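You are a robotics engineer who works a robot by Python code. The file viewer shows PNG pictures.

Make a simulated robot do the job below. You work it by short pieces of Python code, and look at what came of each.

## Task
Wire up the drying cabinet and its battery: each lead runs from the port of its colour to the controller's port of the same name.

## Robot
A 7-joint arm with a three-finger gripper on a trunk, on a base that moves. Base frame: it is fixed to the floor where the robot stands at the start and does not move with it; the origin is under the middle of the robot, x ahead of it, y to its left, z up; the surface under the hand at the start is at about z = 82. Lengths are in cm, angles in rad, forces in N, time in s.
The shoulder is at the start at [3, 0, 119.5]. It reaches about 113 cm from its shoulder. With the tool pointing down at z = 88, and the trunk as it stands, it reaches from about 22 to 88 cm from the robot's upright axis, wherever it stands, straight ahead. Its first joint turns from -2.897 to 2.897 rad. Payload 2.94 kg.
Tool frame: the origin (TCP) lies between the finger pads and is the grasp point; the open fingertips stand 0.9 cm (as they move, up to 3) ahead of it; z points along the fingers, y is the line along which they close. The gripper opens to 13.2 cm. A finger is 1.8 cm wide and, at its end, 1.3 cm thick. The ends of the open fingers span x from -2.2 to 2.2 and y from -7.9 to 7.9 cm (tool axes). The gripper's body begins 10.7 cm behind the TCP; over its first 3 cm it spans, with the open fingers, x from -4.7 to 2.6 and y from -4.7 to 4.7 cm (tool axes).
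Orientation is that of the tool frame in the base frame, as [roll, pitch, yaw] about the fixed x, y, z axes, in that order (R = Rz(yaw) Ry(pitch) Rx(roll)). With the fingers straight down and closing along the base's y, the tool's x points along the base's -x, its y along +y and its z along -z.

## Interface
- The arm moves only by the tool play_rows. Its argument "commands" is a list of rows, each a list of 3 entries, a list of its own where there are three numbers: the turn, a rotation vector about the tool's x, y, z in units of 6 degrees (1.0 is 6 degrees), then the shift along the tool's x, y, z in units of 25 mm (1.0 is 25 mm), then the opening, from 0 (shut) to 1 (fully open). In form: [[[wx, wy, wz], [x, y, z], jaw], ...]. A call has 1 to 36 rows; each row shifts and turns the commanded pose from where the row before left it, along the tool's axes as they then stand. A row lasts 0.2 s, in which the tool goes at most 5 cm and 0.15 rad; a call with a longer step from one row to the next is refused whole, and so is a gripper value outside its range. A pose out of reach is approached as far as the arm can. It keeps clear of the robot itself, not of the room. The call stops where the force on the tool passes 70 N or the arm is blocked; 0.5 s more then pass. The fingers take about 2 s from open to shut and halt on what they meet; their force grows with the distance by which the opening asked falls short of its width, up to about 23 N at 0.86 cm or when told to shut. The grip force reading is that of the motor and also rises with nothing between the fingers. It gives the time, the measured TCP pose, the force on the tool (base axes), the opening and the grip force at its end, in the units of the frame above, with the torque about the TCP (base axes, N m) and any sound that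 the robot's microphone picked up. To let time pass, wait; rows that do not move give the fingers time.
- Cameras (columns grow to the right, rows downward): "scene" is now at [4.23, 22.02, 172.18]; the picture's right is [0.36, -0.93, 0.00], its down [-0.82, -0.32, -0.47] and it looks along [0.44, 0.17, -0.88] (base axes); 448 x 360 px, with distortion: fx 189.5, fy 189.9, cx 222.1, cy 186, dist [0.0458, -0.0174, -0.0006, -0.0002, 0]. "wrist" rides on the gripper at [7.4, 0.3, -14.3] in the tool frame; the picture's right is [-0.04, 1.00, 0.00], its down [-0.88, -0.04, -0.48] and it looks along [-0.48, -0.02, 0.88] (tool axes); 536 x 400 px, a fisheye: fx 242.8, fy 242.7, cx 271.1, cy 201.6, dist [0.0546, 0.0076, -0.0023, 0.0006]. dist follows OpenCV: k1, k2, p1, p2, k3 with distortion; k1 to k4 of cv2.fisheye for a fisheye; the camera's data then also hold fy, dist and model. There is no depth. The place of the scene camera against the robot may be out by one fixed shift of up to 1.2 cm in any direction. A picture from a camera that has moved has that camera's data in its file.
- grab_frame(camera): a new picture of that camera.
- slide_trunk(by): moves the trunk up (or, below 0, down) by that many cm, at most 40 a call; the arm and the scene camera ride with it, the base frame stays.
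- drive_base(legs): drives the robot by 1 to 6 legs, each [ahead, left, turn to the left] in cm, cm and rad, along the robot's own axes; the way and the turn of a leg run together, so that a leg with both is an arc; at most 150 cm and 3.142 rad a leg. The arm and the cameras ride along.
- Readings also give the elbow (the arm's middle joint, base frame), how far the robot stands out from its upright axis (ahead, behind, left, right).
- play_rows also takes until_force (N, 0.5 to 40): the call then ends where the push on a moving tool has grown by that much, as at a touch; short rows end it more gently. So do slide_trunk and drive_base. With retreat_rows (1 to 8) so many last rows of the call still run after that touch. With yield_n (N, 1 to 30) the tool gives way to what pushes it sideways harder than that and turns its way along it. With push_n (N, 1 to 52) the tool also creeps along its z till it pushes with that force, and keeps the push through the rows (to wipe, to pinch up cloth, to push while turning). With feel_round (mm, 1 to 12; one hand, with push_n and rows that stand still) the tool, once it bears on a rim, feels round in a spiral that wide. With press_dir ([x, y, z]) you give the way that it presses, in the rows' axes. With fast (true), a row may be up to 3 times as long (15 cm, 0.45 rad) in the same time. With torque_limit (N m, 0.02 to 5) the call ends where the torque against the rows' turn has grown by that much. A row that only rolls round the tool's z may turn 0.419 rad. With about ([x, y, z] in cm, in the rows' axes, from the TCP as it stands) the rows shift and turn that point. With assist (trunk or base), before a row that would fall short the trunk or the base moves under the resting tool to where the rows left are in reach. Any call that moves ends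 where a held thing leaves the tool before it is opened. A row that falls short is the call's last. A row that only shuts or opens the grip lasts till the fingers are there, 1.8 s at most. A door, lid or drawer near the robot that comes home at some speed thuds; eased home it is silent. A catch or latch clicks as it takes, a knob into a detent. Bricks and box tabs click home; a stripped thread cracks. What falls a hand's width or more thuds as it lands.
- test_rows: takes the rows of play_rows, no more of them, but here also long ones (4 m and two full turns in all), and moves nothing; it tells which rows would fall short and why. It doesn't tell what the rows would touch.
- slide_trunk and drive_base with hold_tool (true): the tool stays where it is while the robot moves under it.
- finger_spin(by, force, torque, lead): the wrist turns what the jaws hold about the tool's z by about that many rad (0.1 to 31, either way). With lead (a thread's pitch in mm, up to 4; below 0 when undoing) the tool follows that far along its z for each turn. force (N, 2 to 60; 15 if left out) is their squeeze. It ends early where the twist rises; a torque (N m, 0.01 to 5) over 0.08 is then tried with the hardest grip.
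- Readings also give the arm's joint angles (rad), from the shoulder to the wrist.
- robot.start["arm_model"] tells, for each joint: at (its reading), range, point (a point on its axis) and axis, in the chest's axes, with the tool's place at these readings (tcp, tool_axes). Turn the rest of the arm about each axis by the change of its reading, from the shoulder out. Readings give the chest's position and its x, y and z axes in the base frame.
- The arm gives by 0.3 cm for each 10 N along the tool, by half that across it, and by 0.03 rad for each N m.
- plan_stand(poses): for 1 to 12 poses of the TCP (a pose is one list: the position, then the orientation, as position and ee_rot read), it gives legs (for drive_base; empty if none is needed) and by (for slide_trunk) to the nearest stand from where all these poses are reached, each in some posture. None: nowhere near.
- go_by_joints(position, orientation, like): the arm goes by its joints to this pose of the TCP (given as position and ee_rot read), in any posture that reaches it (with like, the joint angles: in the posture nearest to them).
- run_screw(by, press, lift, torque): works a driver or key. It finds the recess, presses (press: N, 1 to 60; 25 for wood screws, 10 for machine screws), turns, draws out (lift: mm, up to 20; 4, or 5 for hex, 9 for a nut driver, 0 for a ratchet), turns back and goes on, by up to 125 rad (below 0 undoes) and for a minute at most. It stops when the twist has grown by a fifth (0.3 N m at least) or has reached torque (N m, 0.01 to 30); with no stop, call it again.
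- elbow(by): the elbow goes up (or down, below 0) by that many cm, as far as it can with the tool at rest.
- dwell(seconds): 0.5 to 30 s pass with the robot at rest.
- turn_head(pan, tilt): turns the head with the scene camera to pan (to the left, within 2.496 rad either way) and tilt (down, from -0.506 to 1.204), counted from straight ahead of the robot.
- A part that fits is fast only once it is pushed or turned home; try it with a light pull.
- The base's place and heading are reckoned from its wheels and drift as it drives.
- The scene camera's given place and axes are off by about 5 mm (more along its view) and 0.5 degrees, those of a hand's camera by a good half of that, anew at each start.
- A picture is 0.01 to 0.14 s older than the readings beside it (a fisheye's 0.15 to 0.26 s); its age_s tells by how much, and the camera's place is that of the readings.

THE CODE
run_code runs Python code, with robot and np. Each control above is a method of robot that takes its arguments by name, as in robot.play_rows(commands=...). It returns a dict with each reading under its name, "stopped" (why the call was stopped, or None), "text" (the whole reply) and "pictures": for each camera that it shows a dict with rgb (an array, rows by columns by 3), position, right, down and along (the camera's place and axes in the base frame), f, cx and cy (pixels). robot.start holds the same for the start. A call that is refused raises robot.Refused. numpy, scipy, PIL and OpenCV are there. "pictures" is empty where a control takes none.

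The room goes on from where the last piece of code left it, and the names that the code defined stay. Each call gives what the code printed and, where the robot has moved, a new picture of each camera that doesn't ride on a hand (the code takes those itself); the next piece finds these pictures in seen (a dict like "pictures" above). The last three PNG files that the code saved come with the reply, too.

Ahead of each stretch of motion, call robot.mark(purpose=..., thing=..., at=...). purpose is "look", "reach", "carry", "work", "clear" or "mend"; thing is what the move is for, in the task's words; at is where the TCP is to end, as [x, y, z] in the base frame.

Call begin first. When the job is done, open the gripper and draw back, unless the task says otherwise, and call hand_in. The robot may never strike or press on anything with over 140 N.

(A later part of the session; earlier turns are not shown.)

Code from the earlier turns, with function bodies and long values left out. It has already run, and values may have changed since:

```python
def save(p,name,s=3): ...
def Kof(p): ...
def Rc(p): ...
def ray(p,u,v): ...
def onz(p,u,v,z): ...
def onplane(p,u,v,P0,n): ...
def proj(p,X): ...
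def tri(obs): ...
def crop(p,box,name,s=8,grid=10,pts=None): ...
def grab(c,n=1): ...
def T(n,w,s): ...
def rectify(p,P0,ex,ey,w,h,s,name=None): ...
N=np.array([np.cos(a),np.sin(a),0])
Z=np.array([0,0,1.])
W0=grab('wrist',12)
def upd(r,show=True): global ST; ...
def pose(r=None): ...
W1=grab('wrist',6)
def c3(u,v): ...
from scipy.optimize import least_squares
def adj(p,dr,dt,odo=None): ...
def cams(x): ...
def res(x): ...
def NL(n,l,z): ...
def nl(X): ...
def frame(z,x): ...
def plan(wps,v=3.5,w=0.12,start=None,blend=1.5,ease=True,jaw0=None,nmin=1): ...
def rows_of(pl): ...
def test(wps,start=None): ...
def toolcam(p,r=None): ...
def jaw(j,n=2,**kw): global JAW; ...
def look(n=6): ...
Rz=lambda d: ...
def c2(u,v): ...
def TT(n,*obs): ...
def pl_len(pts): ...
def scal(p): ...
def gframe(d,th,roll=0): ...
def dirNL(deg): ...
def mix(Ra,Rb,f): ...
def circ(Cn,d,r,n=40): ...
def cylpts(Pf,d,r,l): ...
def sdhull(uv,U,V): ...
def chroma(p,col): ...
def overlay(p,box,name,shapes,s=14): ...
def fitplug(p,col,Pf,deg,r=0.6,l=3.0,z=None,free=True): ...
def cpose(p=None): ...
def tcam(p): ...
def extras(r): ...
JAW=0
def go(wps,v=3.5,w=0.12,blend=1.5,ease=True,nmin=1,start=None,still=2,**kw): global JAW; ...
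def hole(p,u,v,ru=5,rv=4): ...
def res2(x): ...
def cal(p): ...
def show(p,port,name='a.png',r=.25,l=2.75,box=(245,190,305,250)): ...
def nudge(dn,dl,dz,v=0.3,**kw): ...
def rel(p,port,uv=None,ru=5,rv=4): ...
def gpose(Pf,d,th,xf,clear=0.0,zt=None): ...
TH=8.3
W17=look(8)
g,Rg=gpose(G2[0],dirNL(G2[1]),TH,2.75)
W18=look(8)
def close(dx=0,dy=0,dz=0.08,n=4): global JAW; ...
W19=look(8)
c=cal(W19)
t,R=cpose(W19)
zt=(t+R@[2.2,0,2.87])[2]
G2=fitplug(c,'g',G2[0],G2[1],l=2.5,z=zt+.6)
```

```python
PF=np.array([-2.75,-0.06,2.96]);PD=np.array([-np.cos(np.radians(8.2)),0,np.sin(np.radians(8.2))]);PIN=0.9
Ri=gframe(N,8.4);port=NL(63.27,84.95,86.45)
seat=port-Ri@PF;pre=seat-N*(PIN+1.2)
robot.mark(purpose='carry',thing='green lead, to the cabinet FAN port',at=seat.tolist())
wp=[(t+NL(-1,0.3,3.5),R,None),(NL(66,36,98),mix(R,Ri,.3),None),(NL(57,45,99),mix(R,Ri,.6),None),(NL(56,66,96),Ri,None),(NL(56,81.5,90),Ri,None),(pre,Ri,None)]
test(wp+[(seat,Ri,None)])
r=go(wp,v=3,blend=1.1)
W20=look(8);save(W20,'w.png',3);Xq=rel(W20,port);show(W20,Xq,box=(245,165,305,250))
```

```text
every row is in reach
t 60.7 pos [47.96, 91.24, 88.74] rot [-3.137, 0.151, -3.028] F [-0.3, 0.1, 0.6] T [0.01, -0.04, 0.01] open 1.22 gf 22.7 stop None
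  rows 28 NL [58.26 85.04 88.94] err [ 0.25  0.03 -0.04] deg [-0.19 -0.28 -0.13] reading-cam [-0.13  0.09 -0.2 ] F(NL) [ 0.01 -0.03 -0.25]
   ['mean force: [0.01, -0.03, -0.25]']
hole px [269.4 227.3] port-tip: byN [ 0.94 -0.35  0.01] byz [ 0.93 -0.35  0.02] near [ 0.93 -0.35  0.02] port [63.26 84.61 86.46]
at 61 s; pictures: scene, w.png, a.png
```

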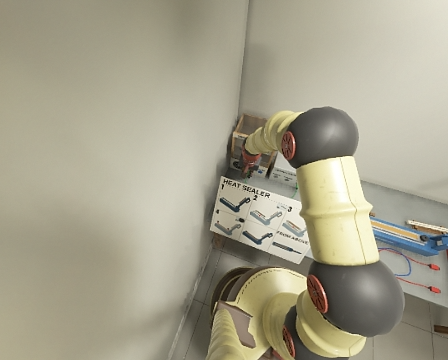

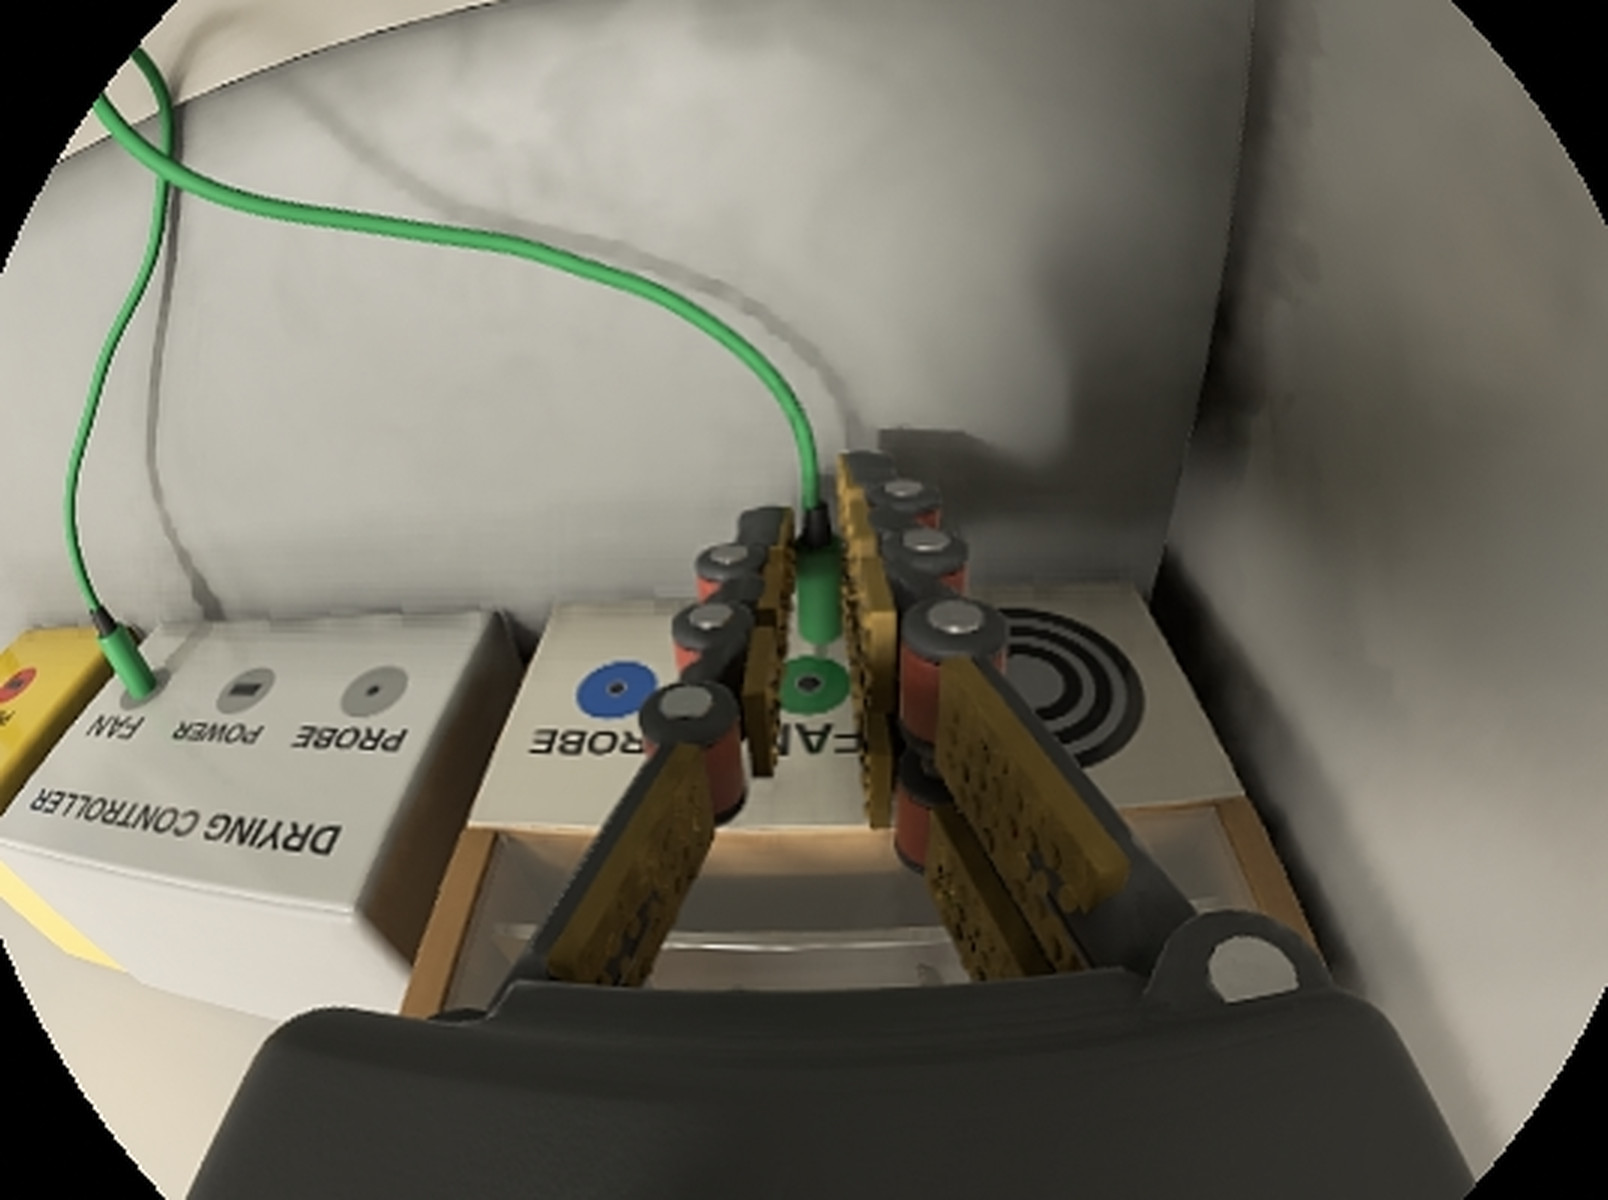

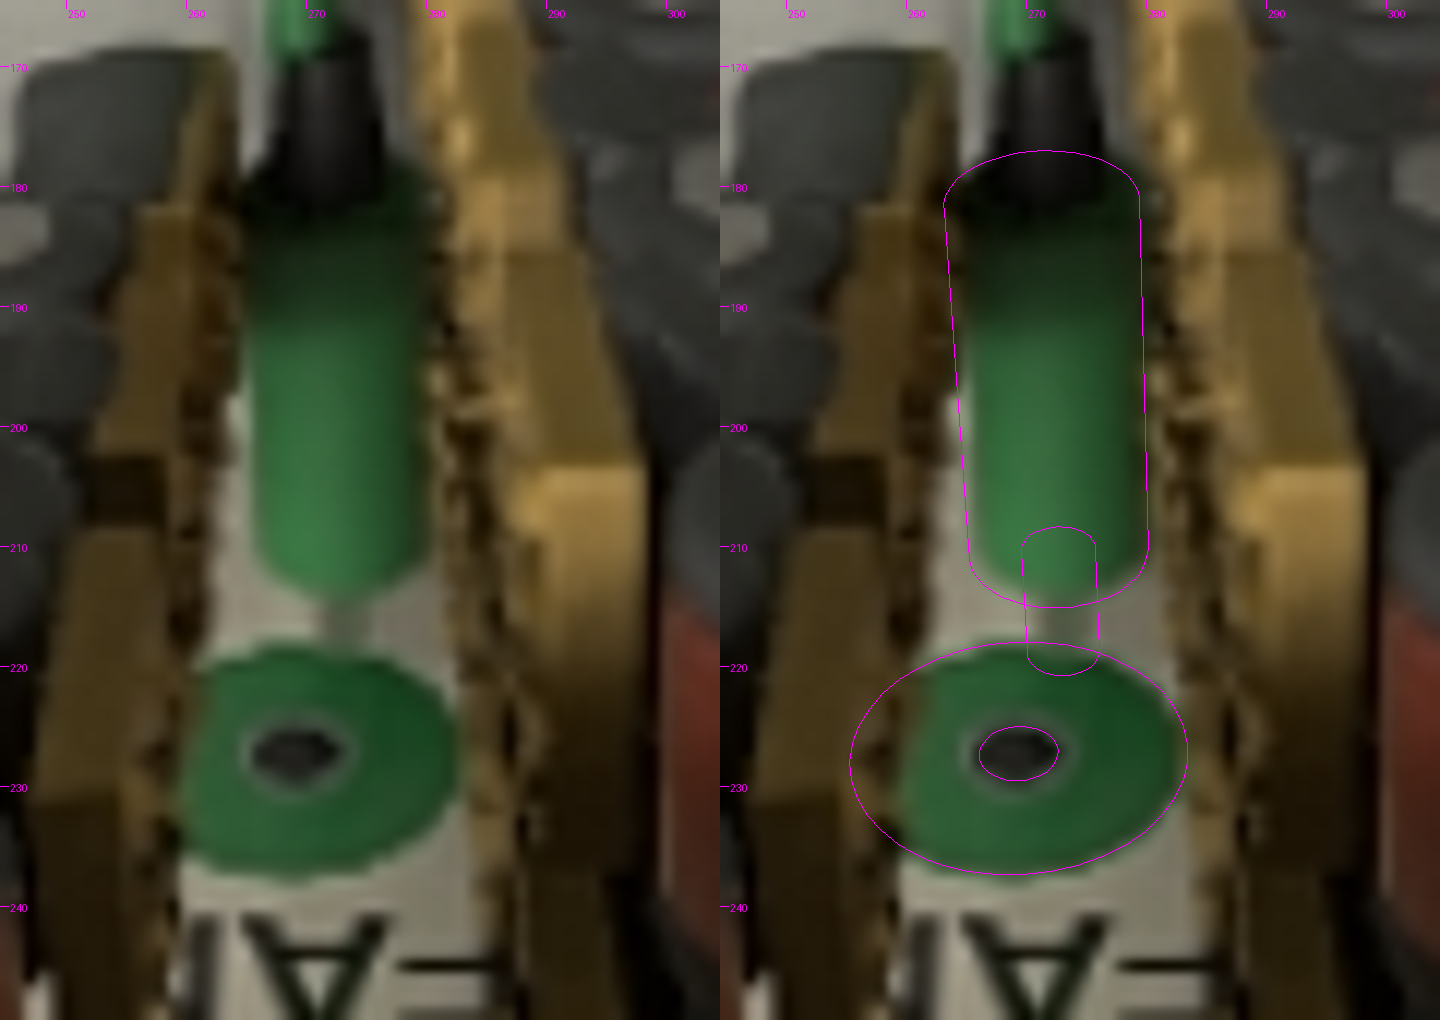

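```python
PORT=dict(cPROBE=NL(63.22,70.9,86.43),blue=NL(63.22,79.34,86.43),green=NL(63.24,85.02,86.43),red=NL(63.2,49.05,86.43),cFAN=NL(63.2,59.29,86.43),cPOWER=NL(63.21,65.1,86.43))
def pnp(p,obs):
    c=cal(p)
    def f(x):
        q=adj(c,x[:3],x[3:]);return np.r_[np.concatenate([(proj(q,PORT[k])[0]-v)/0.3 for k,v in obs.items()]),x[:3]/0.003,x[3:]/0.25]
    s=least_squares(f,np.zeros(6));q=adj(c,s.x[:3],s.x[3:])
    out={k:c['position']+Rc(c)@(Rc(q).T@(X-q['position'])) for k,X in PORT.items()};print('pnp res',(s.fun[:-6]*.3).round(1));return out
o=pnp(W20,dict(green=(269.2,227.3),blue=hole(W20,*c3(616,688),4,3),cPROBE=hole(W20,*c3(373,690),4,3),cPOWER=hole(W20,*c3(245,689),7,4)));print(nl(o['green']))
r=nudge(0.68,-0.36,0,v=0.3)
W21=look(8);Xq=rel(W21,Xq);show(W21,Xq)
```

```text
pnp res [ 0.2  0.1 -0.2 -0.1  0.1 -0.  -0.  -0. ]
[63.36 84.6  86.36]
t 61.7 pos [48.77, 90.93, 88.83] rot [-3.137, 0.149, -3.028] F [-0.1, -0.7, 0.0] T [-0.01, 0.0, 0.0] open 1.22 gf 23.1 stop None
  rows 5 NL [59.02 84.81 88.82] err [ 0.07  0.13 -0.11] deg [ 0.02  0.02 -0.03] reading-cam [-0.12 -0.09  0.01] F(NL) [0.03 0.35 0.12]
   ['mean force: [-0.01, 0.35, 0.12]']
hole px [276.3 220.7] port-tip: byN [0.18 0.26 0.05] byz [0.1  0.26 0.14] near [0.14 0.26 0.1 ] port [63.22 84.99 86.42]
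at 62 s; pictures: scene, a.png
```

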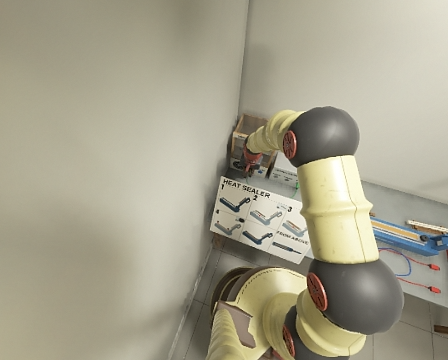

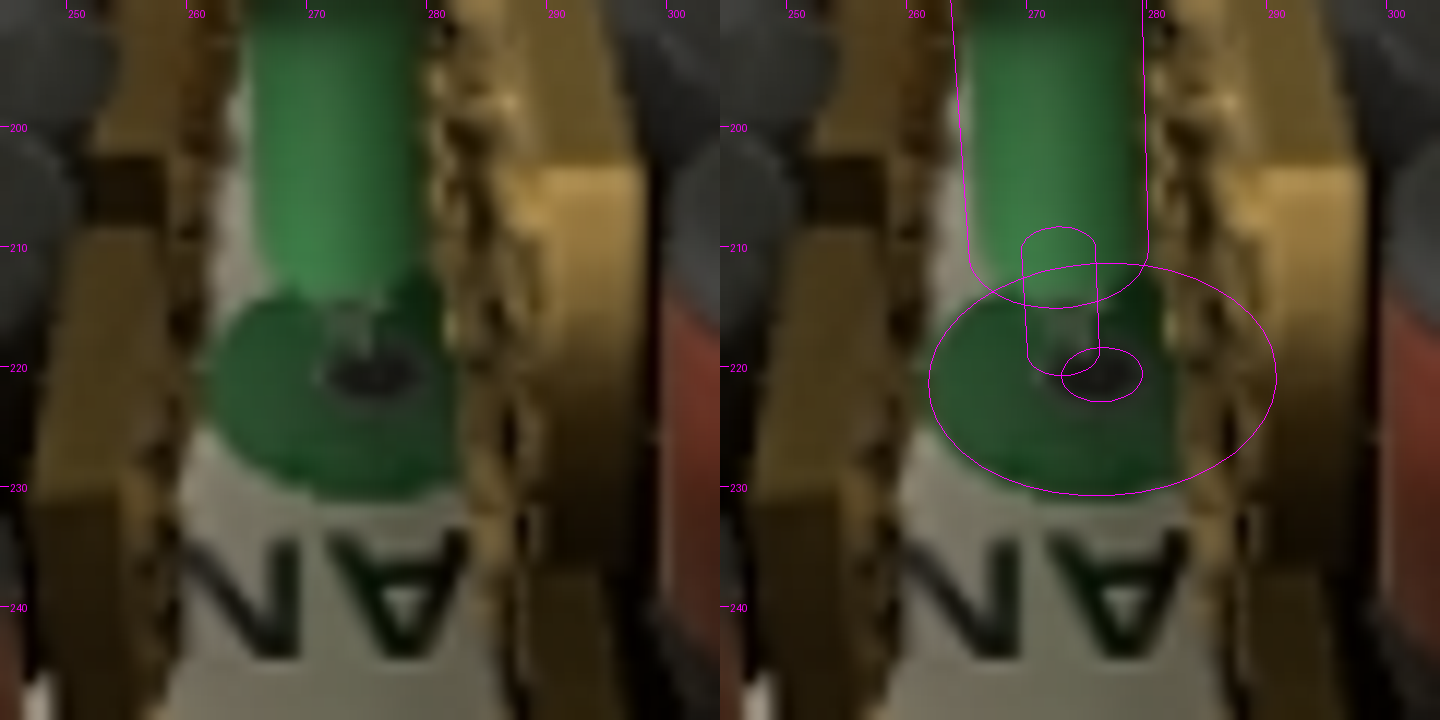

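```python
r=upd(robot.dwell(seconds=0.5))
W22=look(8);Xq=rel(W22,Xq);show(W22,Xq)
def pobs(p,ks,ref):
    sz=dict(blue=(4,3),cPROBE=(4,3),cPOWER=(7,4),red=(7,4),green=(5,4),cFAN=(5,4))
    return {k:hole(p,*proj(cal(p),PORT[k]+ref)[0],*sz[k]) for k in ks}
for p in (W21,W22):
    o=pnp(p,pobs(p,['blue','cPROBE','cPOWER'],0));t,R=cpose(p);print(nl(o['green']),nl(o['green']-t-R@(PF+PD*PIN)))
```

```text
t 62.2 pos [48.74, 90.94, 88.84] rot [-3.137, 0.149, -3.028] F [-0.2, 0.7, 0.4] T [-0.04, 0.02, -0.01] open 1.22 gf 22.7 stop None
hole px [276.  220.9] port-tip: byN [0.16 0.23 0.08] byz [0.16 0.23 0.09] near [0.16 0.23 0.09] port [63.22 84.97 86.41]
pnp res [ 0.   0.   0.   0.  -0.1 -0. ]
[63.32 85.   86.3 ] [ 0.24  0.27 -0.02]
pnp res [ 0.   0.   0.   0.  -0.1 -0. ]
[63.33 84.99 86.29] [ 0.28  0.26 -0.04]
at 62 s; pictures: scene, a.png
```

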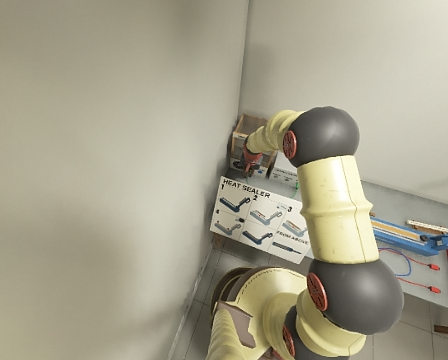

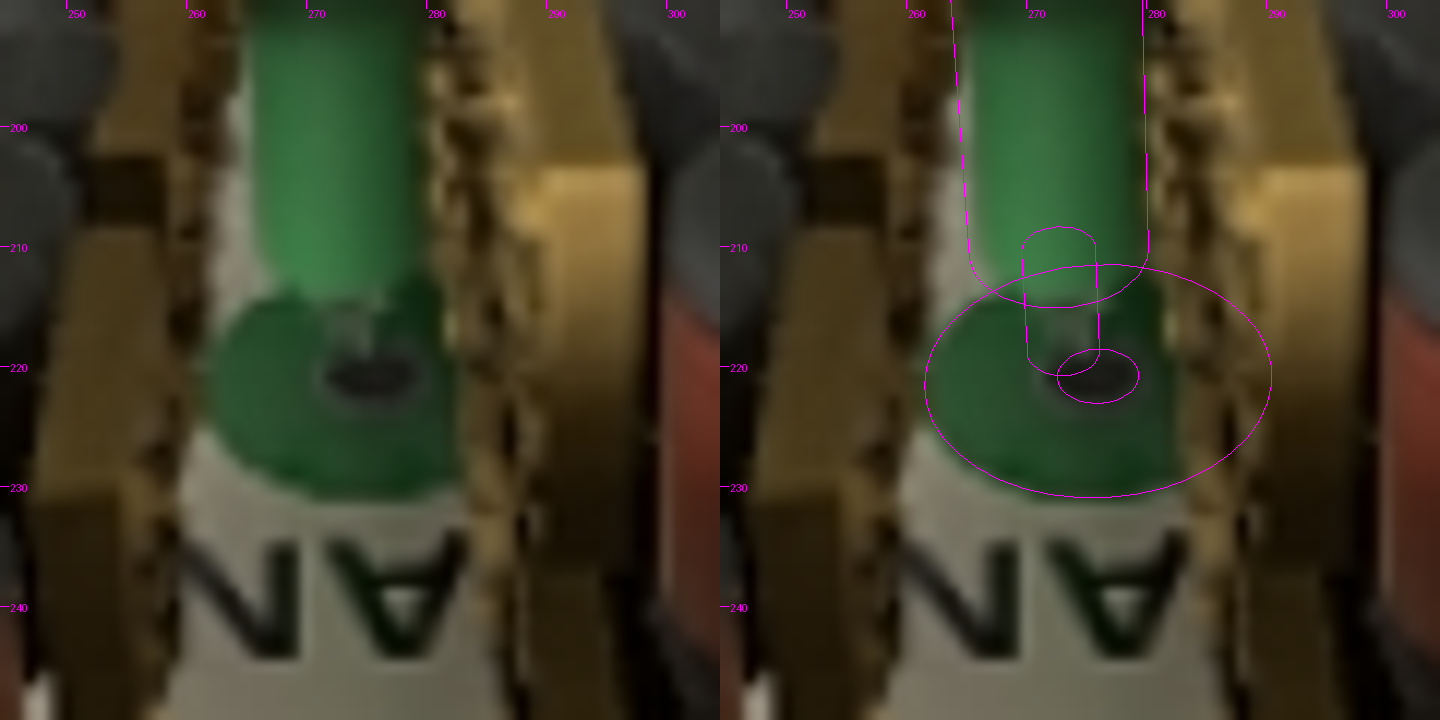

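```python
r=nudge(0.05,0.19,0,v=0.15)
W23=look(8);Xq=rel(W23,Xq);show(W23,Xq)
o=pnp(W23,pobs(W23,['blue','cPROBE','cPOWER'],0));t,R=cpose(W23);print(nl(o['green']),nl(o['green']-t-R@(PF+PD*PIN)))
```

```text
t 63.1 pos [48.74, 91.24, 88.85] rot [-3.137, 0.149, -3.028] F [1.0, -0.4, 0.7] T [-0.01, -0.03, 0.02] open 1.22 gf 22.8 stop None
  rows 4 NL [58.87 84.99 88.86] err [-0.17 -0.02  0.03] deg [-0.    0.13  0.12] reading-cam [ 0.04  0.05 -0.01] F(NL) [-0.07 -0.53  0.11]
   ['mean force: [-0.01, -0.53, 0.11]']
hole px [274.1 221.1] port-tip: byN [ 0.29  0.07 -0.04] byz [0.2  0.07 0.07] near [0.24 0.07 0.02] port [63.16 84.99 86.37]
pnp res [ 0.   0.1  0.   0.  -0.1 -0.1]
[63.28 84.96 86.27] [ 0.35  0.04 -0.07]
at 63 s; pictures: scene, a.png
```

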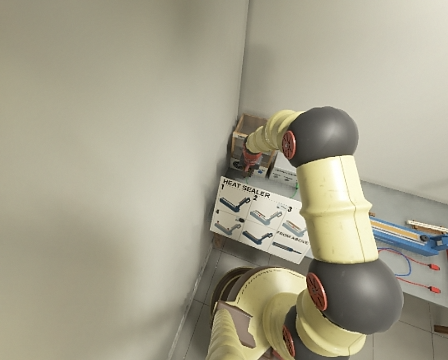

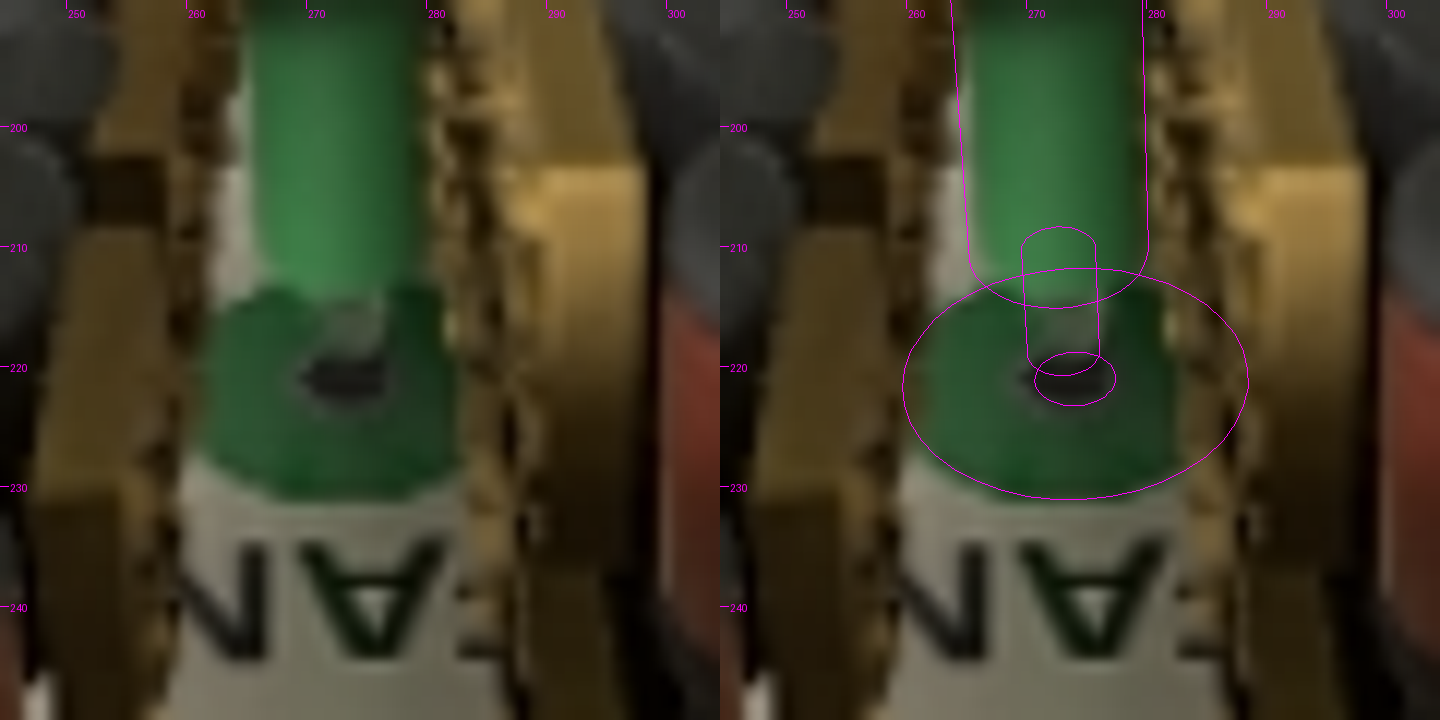

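```python
robot.mark(purpose='work',thing='green plug into the cabinet FAN port',at=(cpose()[0]+N*1.15).tolist())
r=nudge(0.6,0.01,0,v=0.12,until_force=4,still=0)
if not r['stopped'] and abs(nl(r['wrist_force'])[0])<3.5:
    r=nudge(1.05,0,0.03,v=0.13,until_force=13)
W24=look(8);t,R=cpose(W24);print('tip',nl(t+R@(PF+PD*PIN)));show(W24,Xq,box=(245,165,305,250))
o=pnp(W24,pobs(W24,['cPROBE','cPOWER'],0));print(nl(o['green']),'port - body front',nl(o['green']-t-R@PF))
```

```text
t 65.2 pos [49.14, 91.15, 88.89] rot [-3.136, 0.149, -3.029] F [-1.5, -1.5, 0.4] T [-0.05, 0.02, -0.04] open 1.22 gf 23.2 stop stopped in row 6: the force on the tool changed by as much as was asked; the commanded pose now lies on the row's line, as far along as the tool got
  rows 6 NL [59.45 84.9  88.64] err [-0.02 -0.1  -0.22] deg [-0.11 -0.05 -0.18] reading-cam [-0.16  0.    0.25] F(NL) [-1.66 -1.32  0.4 ]
tip [63.51 84.81 86.13]
pnp res [ 0.2  0.1 -0.2 -0.1]
[63.26 84.96 86.2 ] port - body front [0.65 0.15 0.08]
at 65 s; pictures: scene, a.png
```

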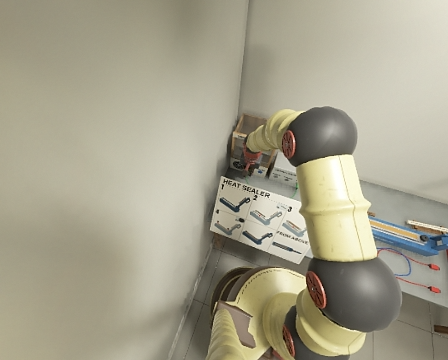

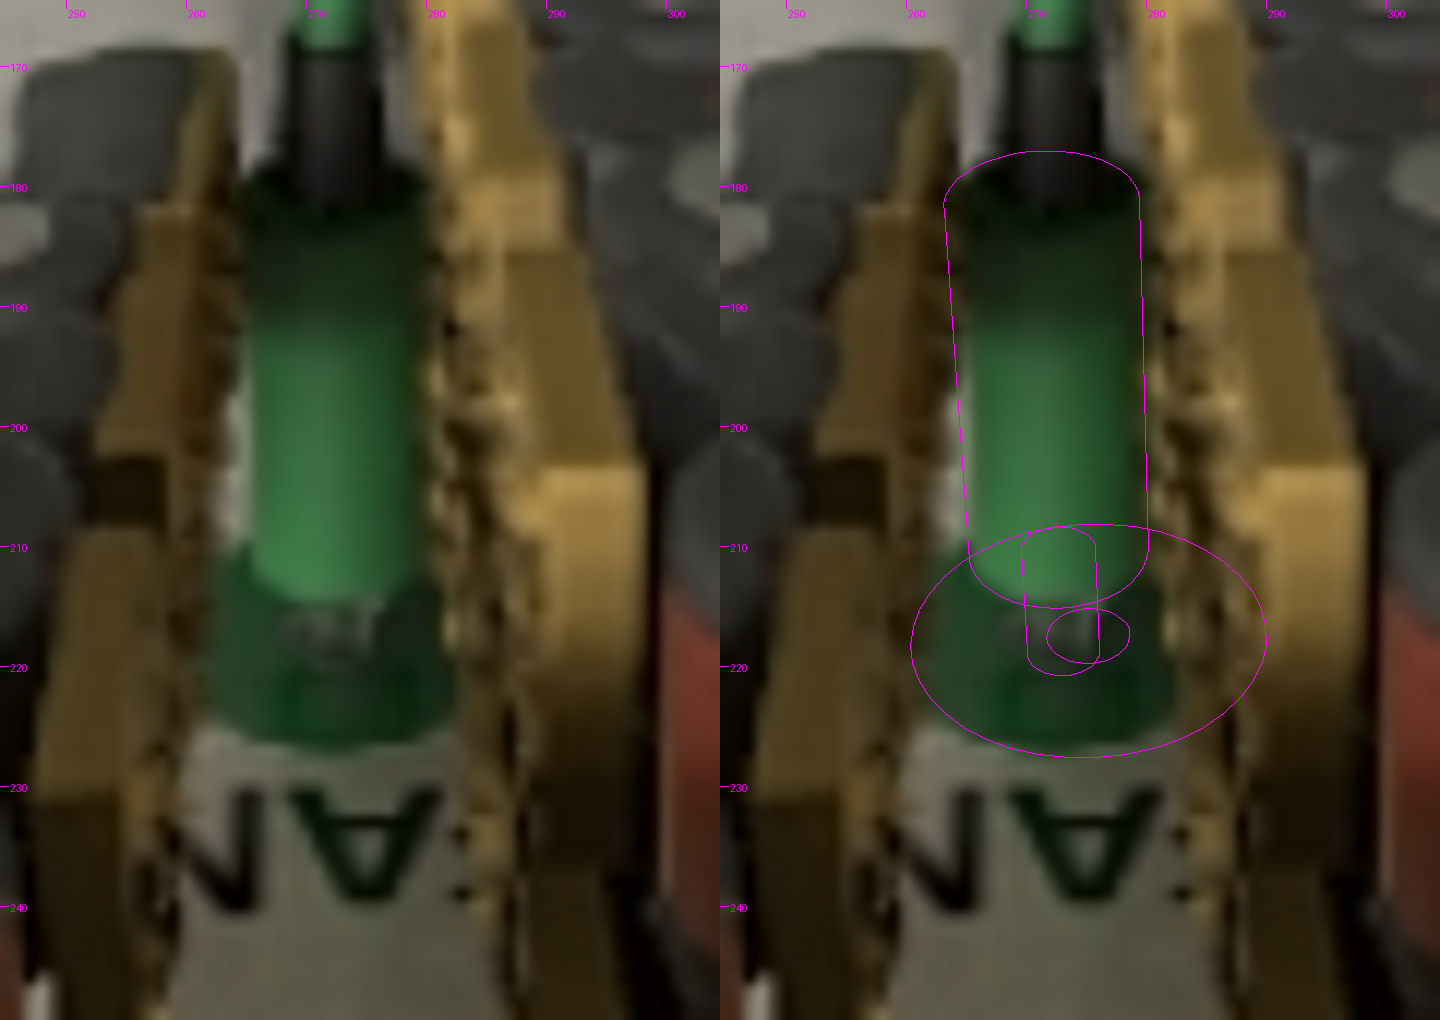

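```python
r=nudge(1.05,0,0.02,v=0.13,until_force=13)
W25=look(8);t,R=cpose(W25);print('tip',nl(t+R@(PF+PD*PIN)));show(W25,Xq,box=(245,165,305,250))
o=pnp(W25,pobs(W25,['cPROBE','cPOWER'],0));print(nl(o['green']),'port - body front',nl(o['green']-t-R@PF))
```

```text
t 67.6 pos [49.77, 91.33, 88.9] rot [-3.136, 0.14, -3.03] F [-12.4, -3.5, 2.3] T [-0.07, 0.21, -0.04] open 1.22 gf 23.1 stop None
  rows 11 NL [60.17 85.   88.78] err [-0.32  0.1   0.12] deg [-0.14  0.59  0.06] reading-cam [-0.24  0.01  0.12] F(NL) [-11.96  -1.83   2.88]
   ['mean force: [-11.67, -3.19, 2.88]', 'heard: snap']
tip [64.21 84.91 86.23]
pnp res [ 0.1  0.1 -0.2 -0.1]
[63.34 85.02 86.26] port - body front [0.03 0.11 0.02]
at 68 s; pictures: scene, a.png
```

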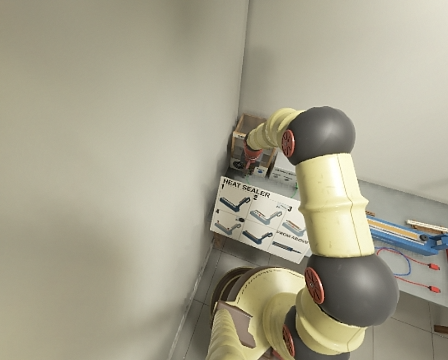

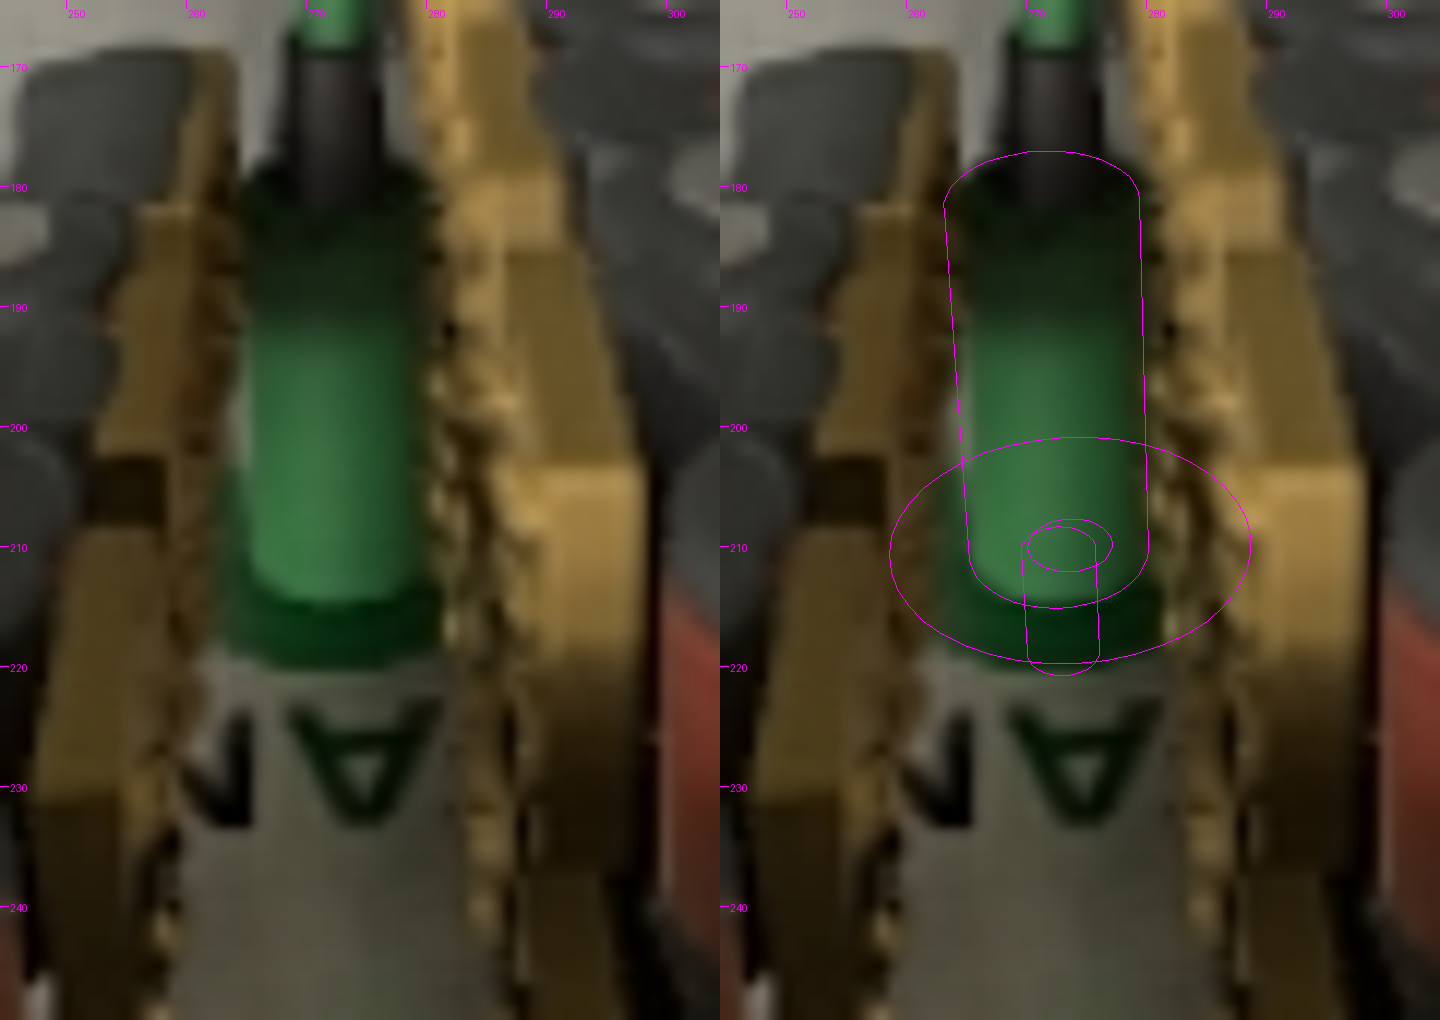

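```python
r=nudge(-0.74,-0.03,-0.04,v=0.2,still=3)
W26=look(8);t,R=cpose(W26)
o=pnp(W26,pobs(W26,['cPROBE','cPOWER'],0));print(nl(o['green']),'port - body front',nl(o['green']-t-R@PF))
crop(W0,(195,55,280,130),'a.png',14);crop(W1,(0,105,65,170),'b.png',14);crop(W0,(142,72,182,142),'c.png',14)
```

```text
t 69.1 pos [49.72, 91.3, 88.85] rot [-3.14, 0.155, -3.028] F [4.7, 0.1, -0.7] T [0.0, -0.09, 0.01] open 1.22 gf 22.8 stop None
  rows 7 NL [60.03 84.86 88.75] err [ 0.6  -0.1   0.01] deg [ 0.26 -0.92  0.01] reading-cam [-0.15  0.12  0.1 ] F(NL) [ 4.33 -0.73  0.16]
   ['mean force: [4.39, -0.23, 0.16]']
pnp res [ 0.1  0.1 -0.2 -0. ]
[63.22 84.9  86.27] port - body front [0.02 0.1  0.01]
at 69 s; pictures: scene, a.png, b.png, c.png
```

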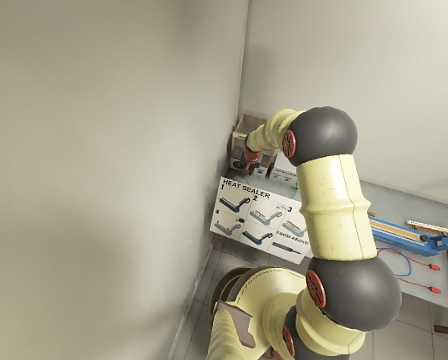

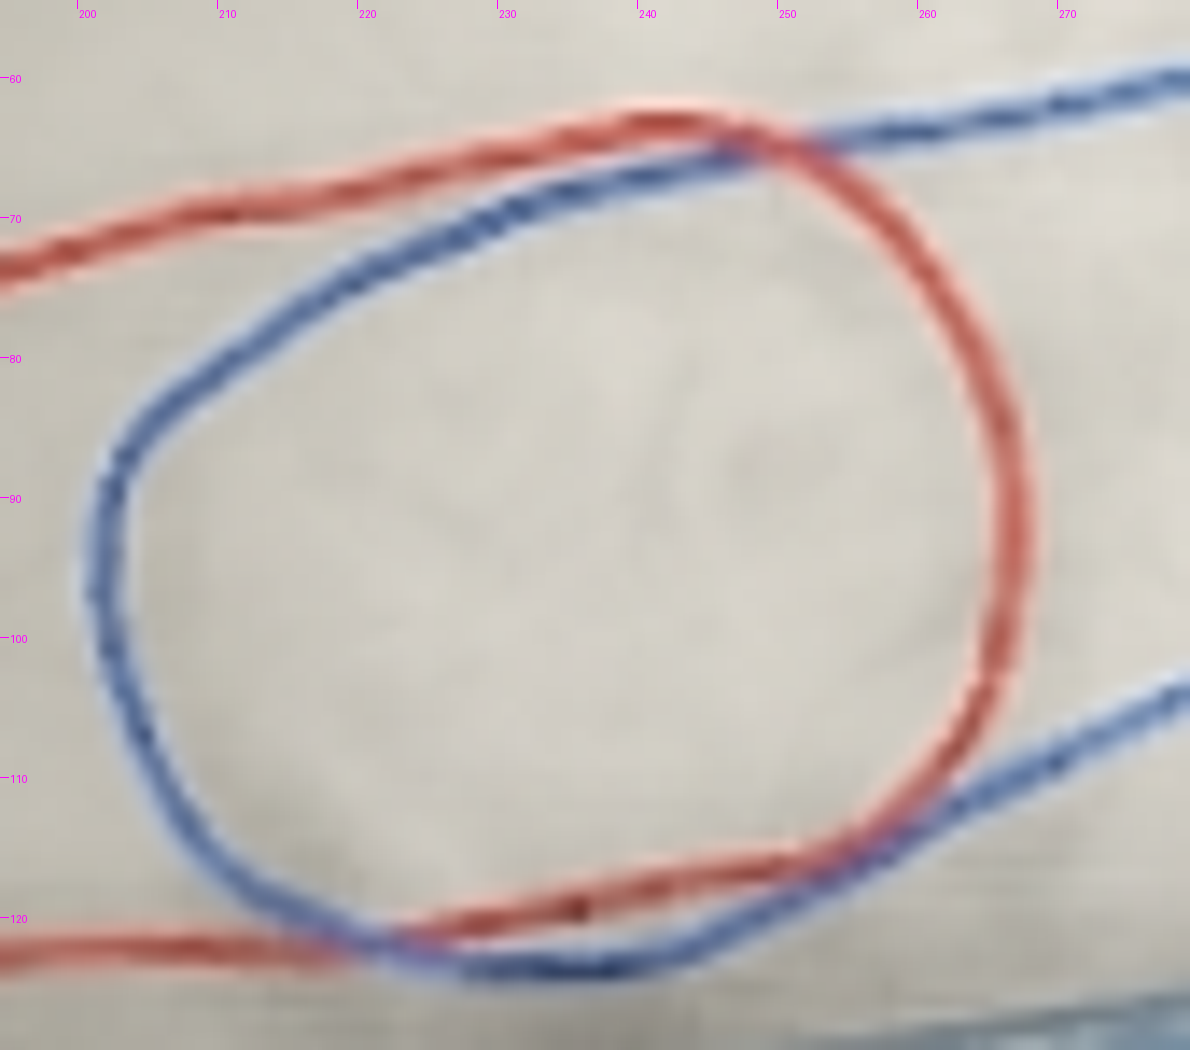

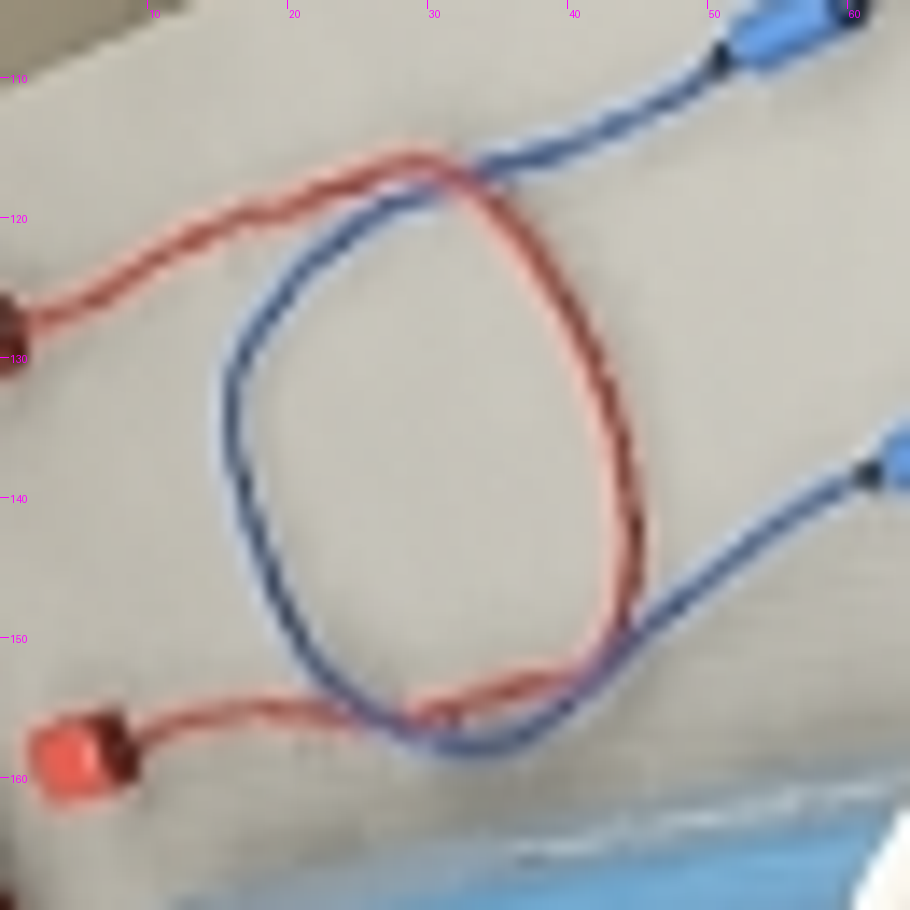

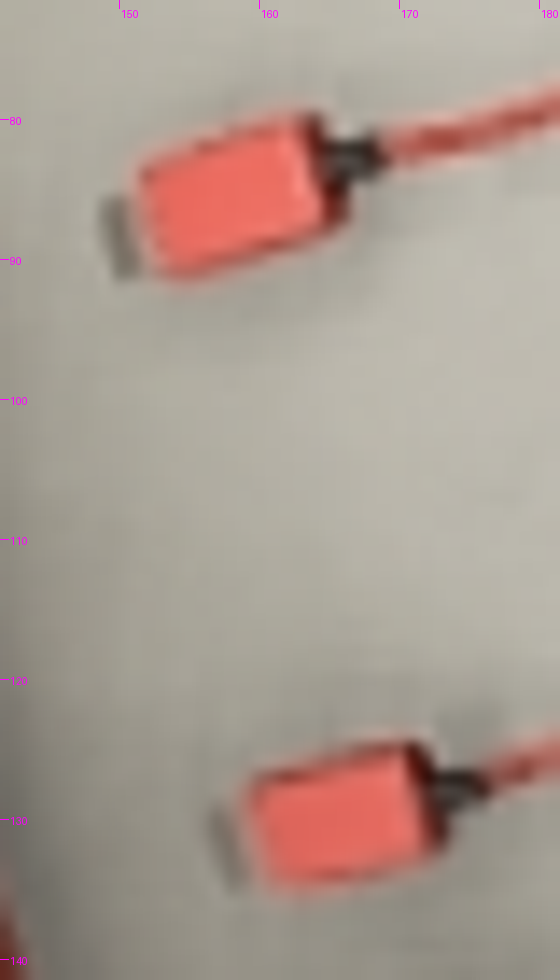

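```python
ZT=82.05
g,Rg=gpose(NL(34.75,29.8,82.65),dirNL(96),TH,2.8);print(nl(g))
t,R=cpose()
wp=[(t+NL(-1.0,0,3),None,None),(NL(57,78,97.5),None,None),(NL(56,55,99),mix(R,Rg,.35),None),(NL(50,41,98),mix(R,Rg,.65),None),(g+NL(1,1.5,7.5),Rg,None),(g+Z*3,Rg,None)]
test(wp+[(g,Rg,None),(NL(39,30,110),Rg,None),(NL(42,36,138),mix(R,Rg,.6),None)])
robot.mark(purpose='clear',thing='green plug in the cabinet FAN port',at=wp[0][0].tolist())
r=jaw(0.18,1)
robot.mark(purpose='reach',thing='blue lead, first plug',at=g.tolist())
r=go(wp,v=3.3,blend=0.9,start=(t+NL(-0.25,0,0),R),still=4)
W27=look(8);save(W27,'w.png',3)
```

```text
[35.09 26.61 85.27]
every row is in reach
t 70.4 pos [49.74, 91.31, 88.88] rot [-3.136, 0.154, -3.028] F [-0.2, -0.1, 0.4] T [-0.02, -0.01, 0.0] open 2.37 gf 0.0 stop None
t 77.0 pos [31.59, 30.59, 88.26] rot [3.132, 0.144, -1.35] F [-0.1, -0.2, 0.3] T [0.0, 0.03, 0.0] open 2.37 gf 0.1 stop None
  rows 29 NL [34.96 26.73 88.19] err [-0.13  0.12 -0.07] deg [-0.15  0.48  0.14] reading-cam [-0.06  0.03  0.07] F(NL) [ 0.25 -0.06 -0.27]
   ['mean force: [0.26, -0.03, -0.27]']
at 77 s; pictures: scene, w.png
```

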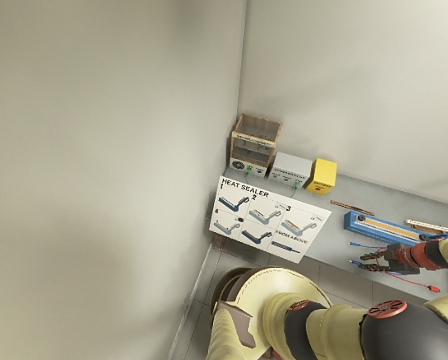

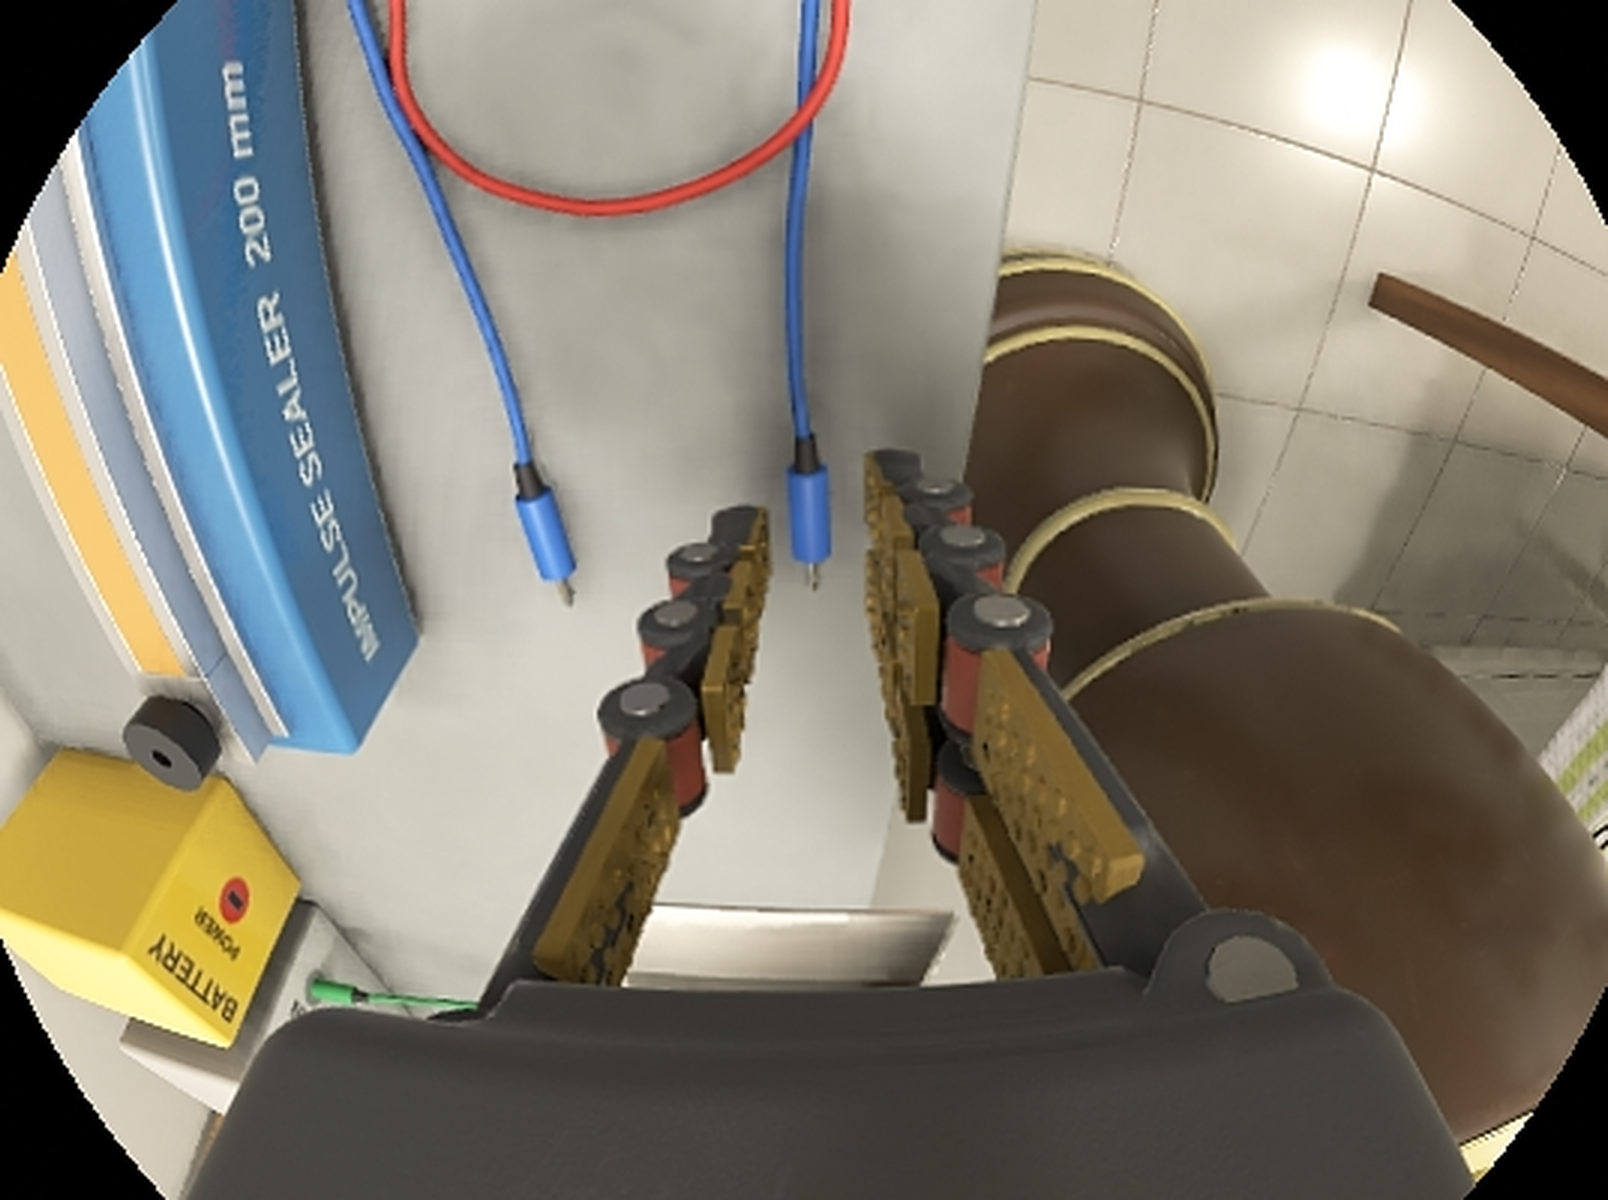

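```python
c=cal(W27)
B1=fitplug(c,'b',onz(c,270,185,ZT+.6),96,l=2.7);B2=fitplug(c,'b',onz(c,186,190,ZT+.6),96,l=2.7)
g,Rg=gpose(B1[0],dirNL(B1[1]),TH,2.8);print(nl(g))
def descend(g,Rg,j,fast_to=0.55):
    global JAW
    st=cpose()
    p1=plan([(g+Z*1.5,Rg,None),(g+Z*fast_to,Rg,None)],v=0.5,w=0.04,start=st,blend=0.7,ease=False)
    p2=plan([(g+Z*(fast_to-0.15),Rg,j),(g-Z*0.6,Rg,j)],v=0.15,start=p1[1][-1][:2],blend=0,ease=False)
    r=upd(robot.play_rows(commands=rows_of(p1)+rows_of(p2),until_force=2.5));JAW=j;extras(r)
    return r
r=descend(g,Rg,0.135)
W28=look(8);c=cal(W28);t,R=cpose(W28)
zt=(t+R@[2.2,0,2.9])[2];print('table',zt)
B=fitplug(c,'b',B1[0],B1[1],l=2.7,z=zt+.6);print(R.T@(B[0]-t),R.T@dirNL(B[1]))
overlay(c,(235,145,310,230),'a.png',[cylpts(B[0],dirNL(B[1]),.58,2.8)],12)
```

```text
plug fit [34.89 29.25 96.01  0.57  2.4 ] rms 0.06672524923384669
plug fit [42.69 30.31 99.17  0.58  2.44] rms 0.06232952889043574
[35.22 26.06 85.27]
t 80.1 pos [31.97, 30.01, 85.02] rot [-3.137, 0.151, -1.351] F [-0.6, -0.5, 0.6] T [-0.04, 0.04, 0.01] open 1.8 gf 0.5 stop stopped in row 13: the force on the tool changed by as much as was asked; the commanded pose now lies on the row's line, as far along as the tool got
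table 81.9499342836543
plug fit [34.89 29.4  96.67  0.55  2.3 ] rms 0.08370792809622919
[-2.92  0.04  3.07] [-0.99  0.01  0.15]
at 80 s; pictures: scene, a.png
```

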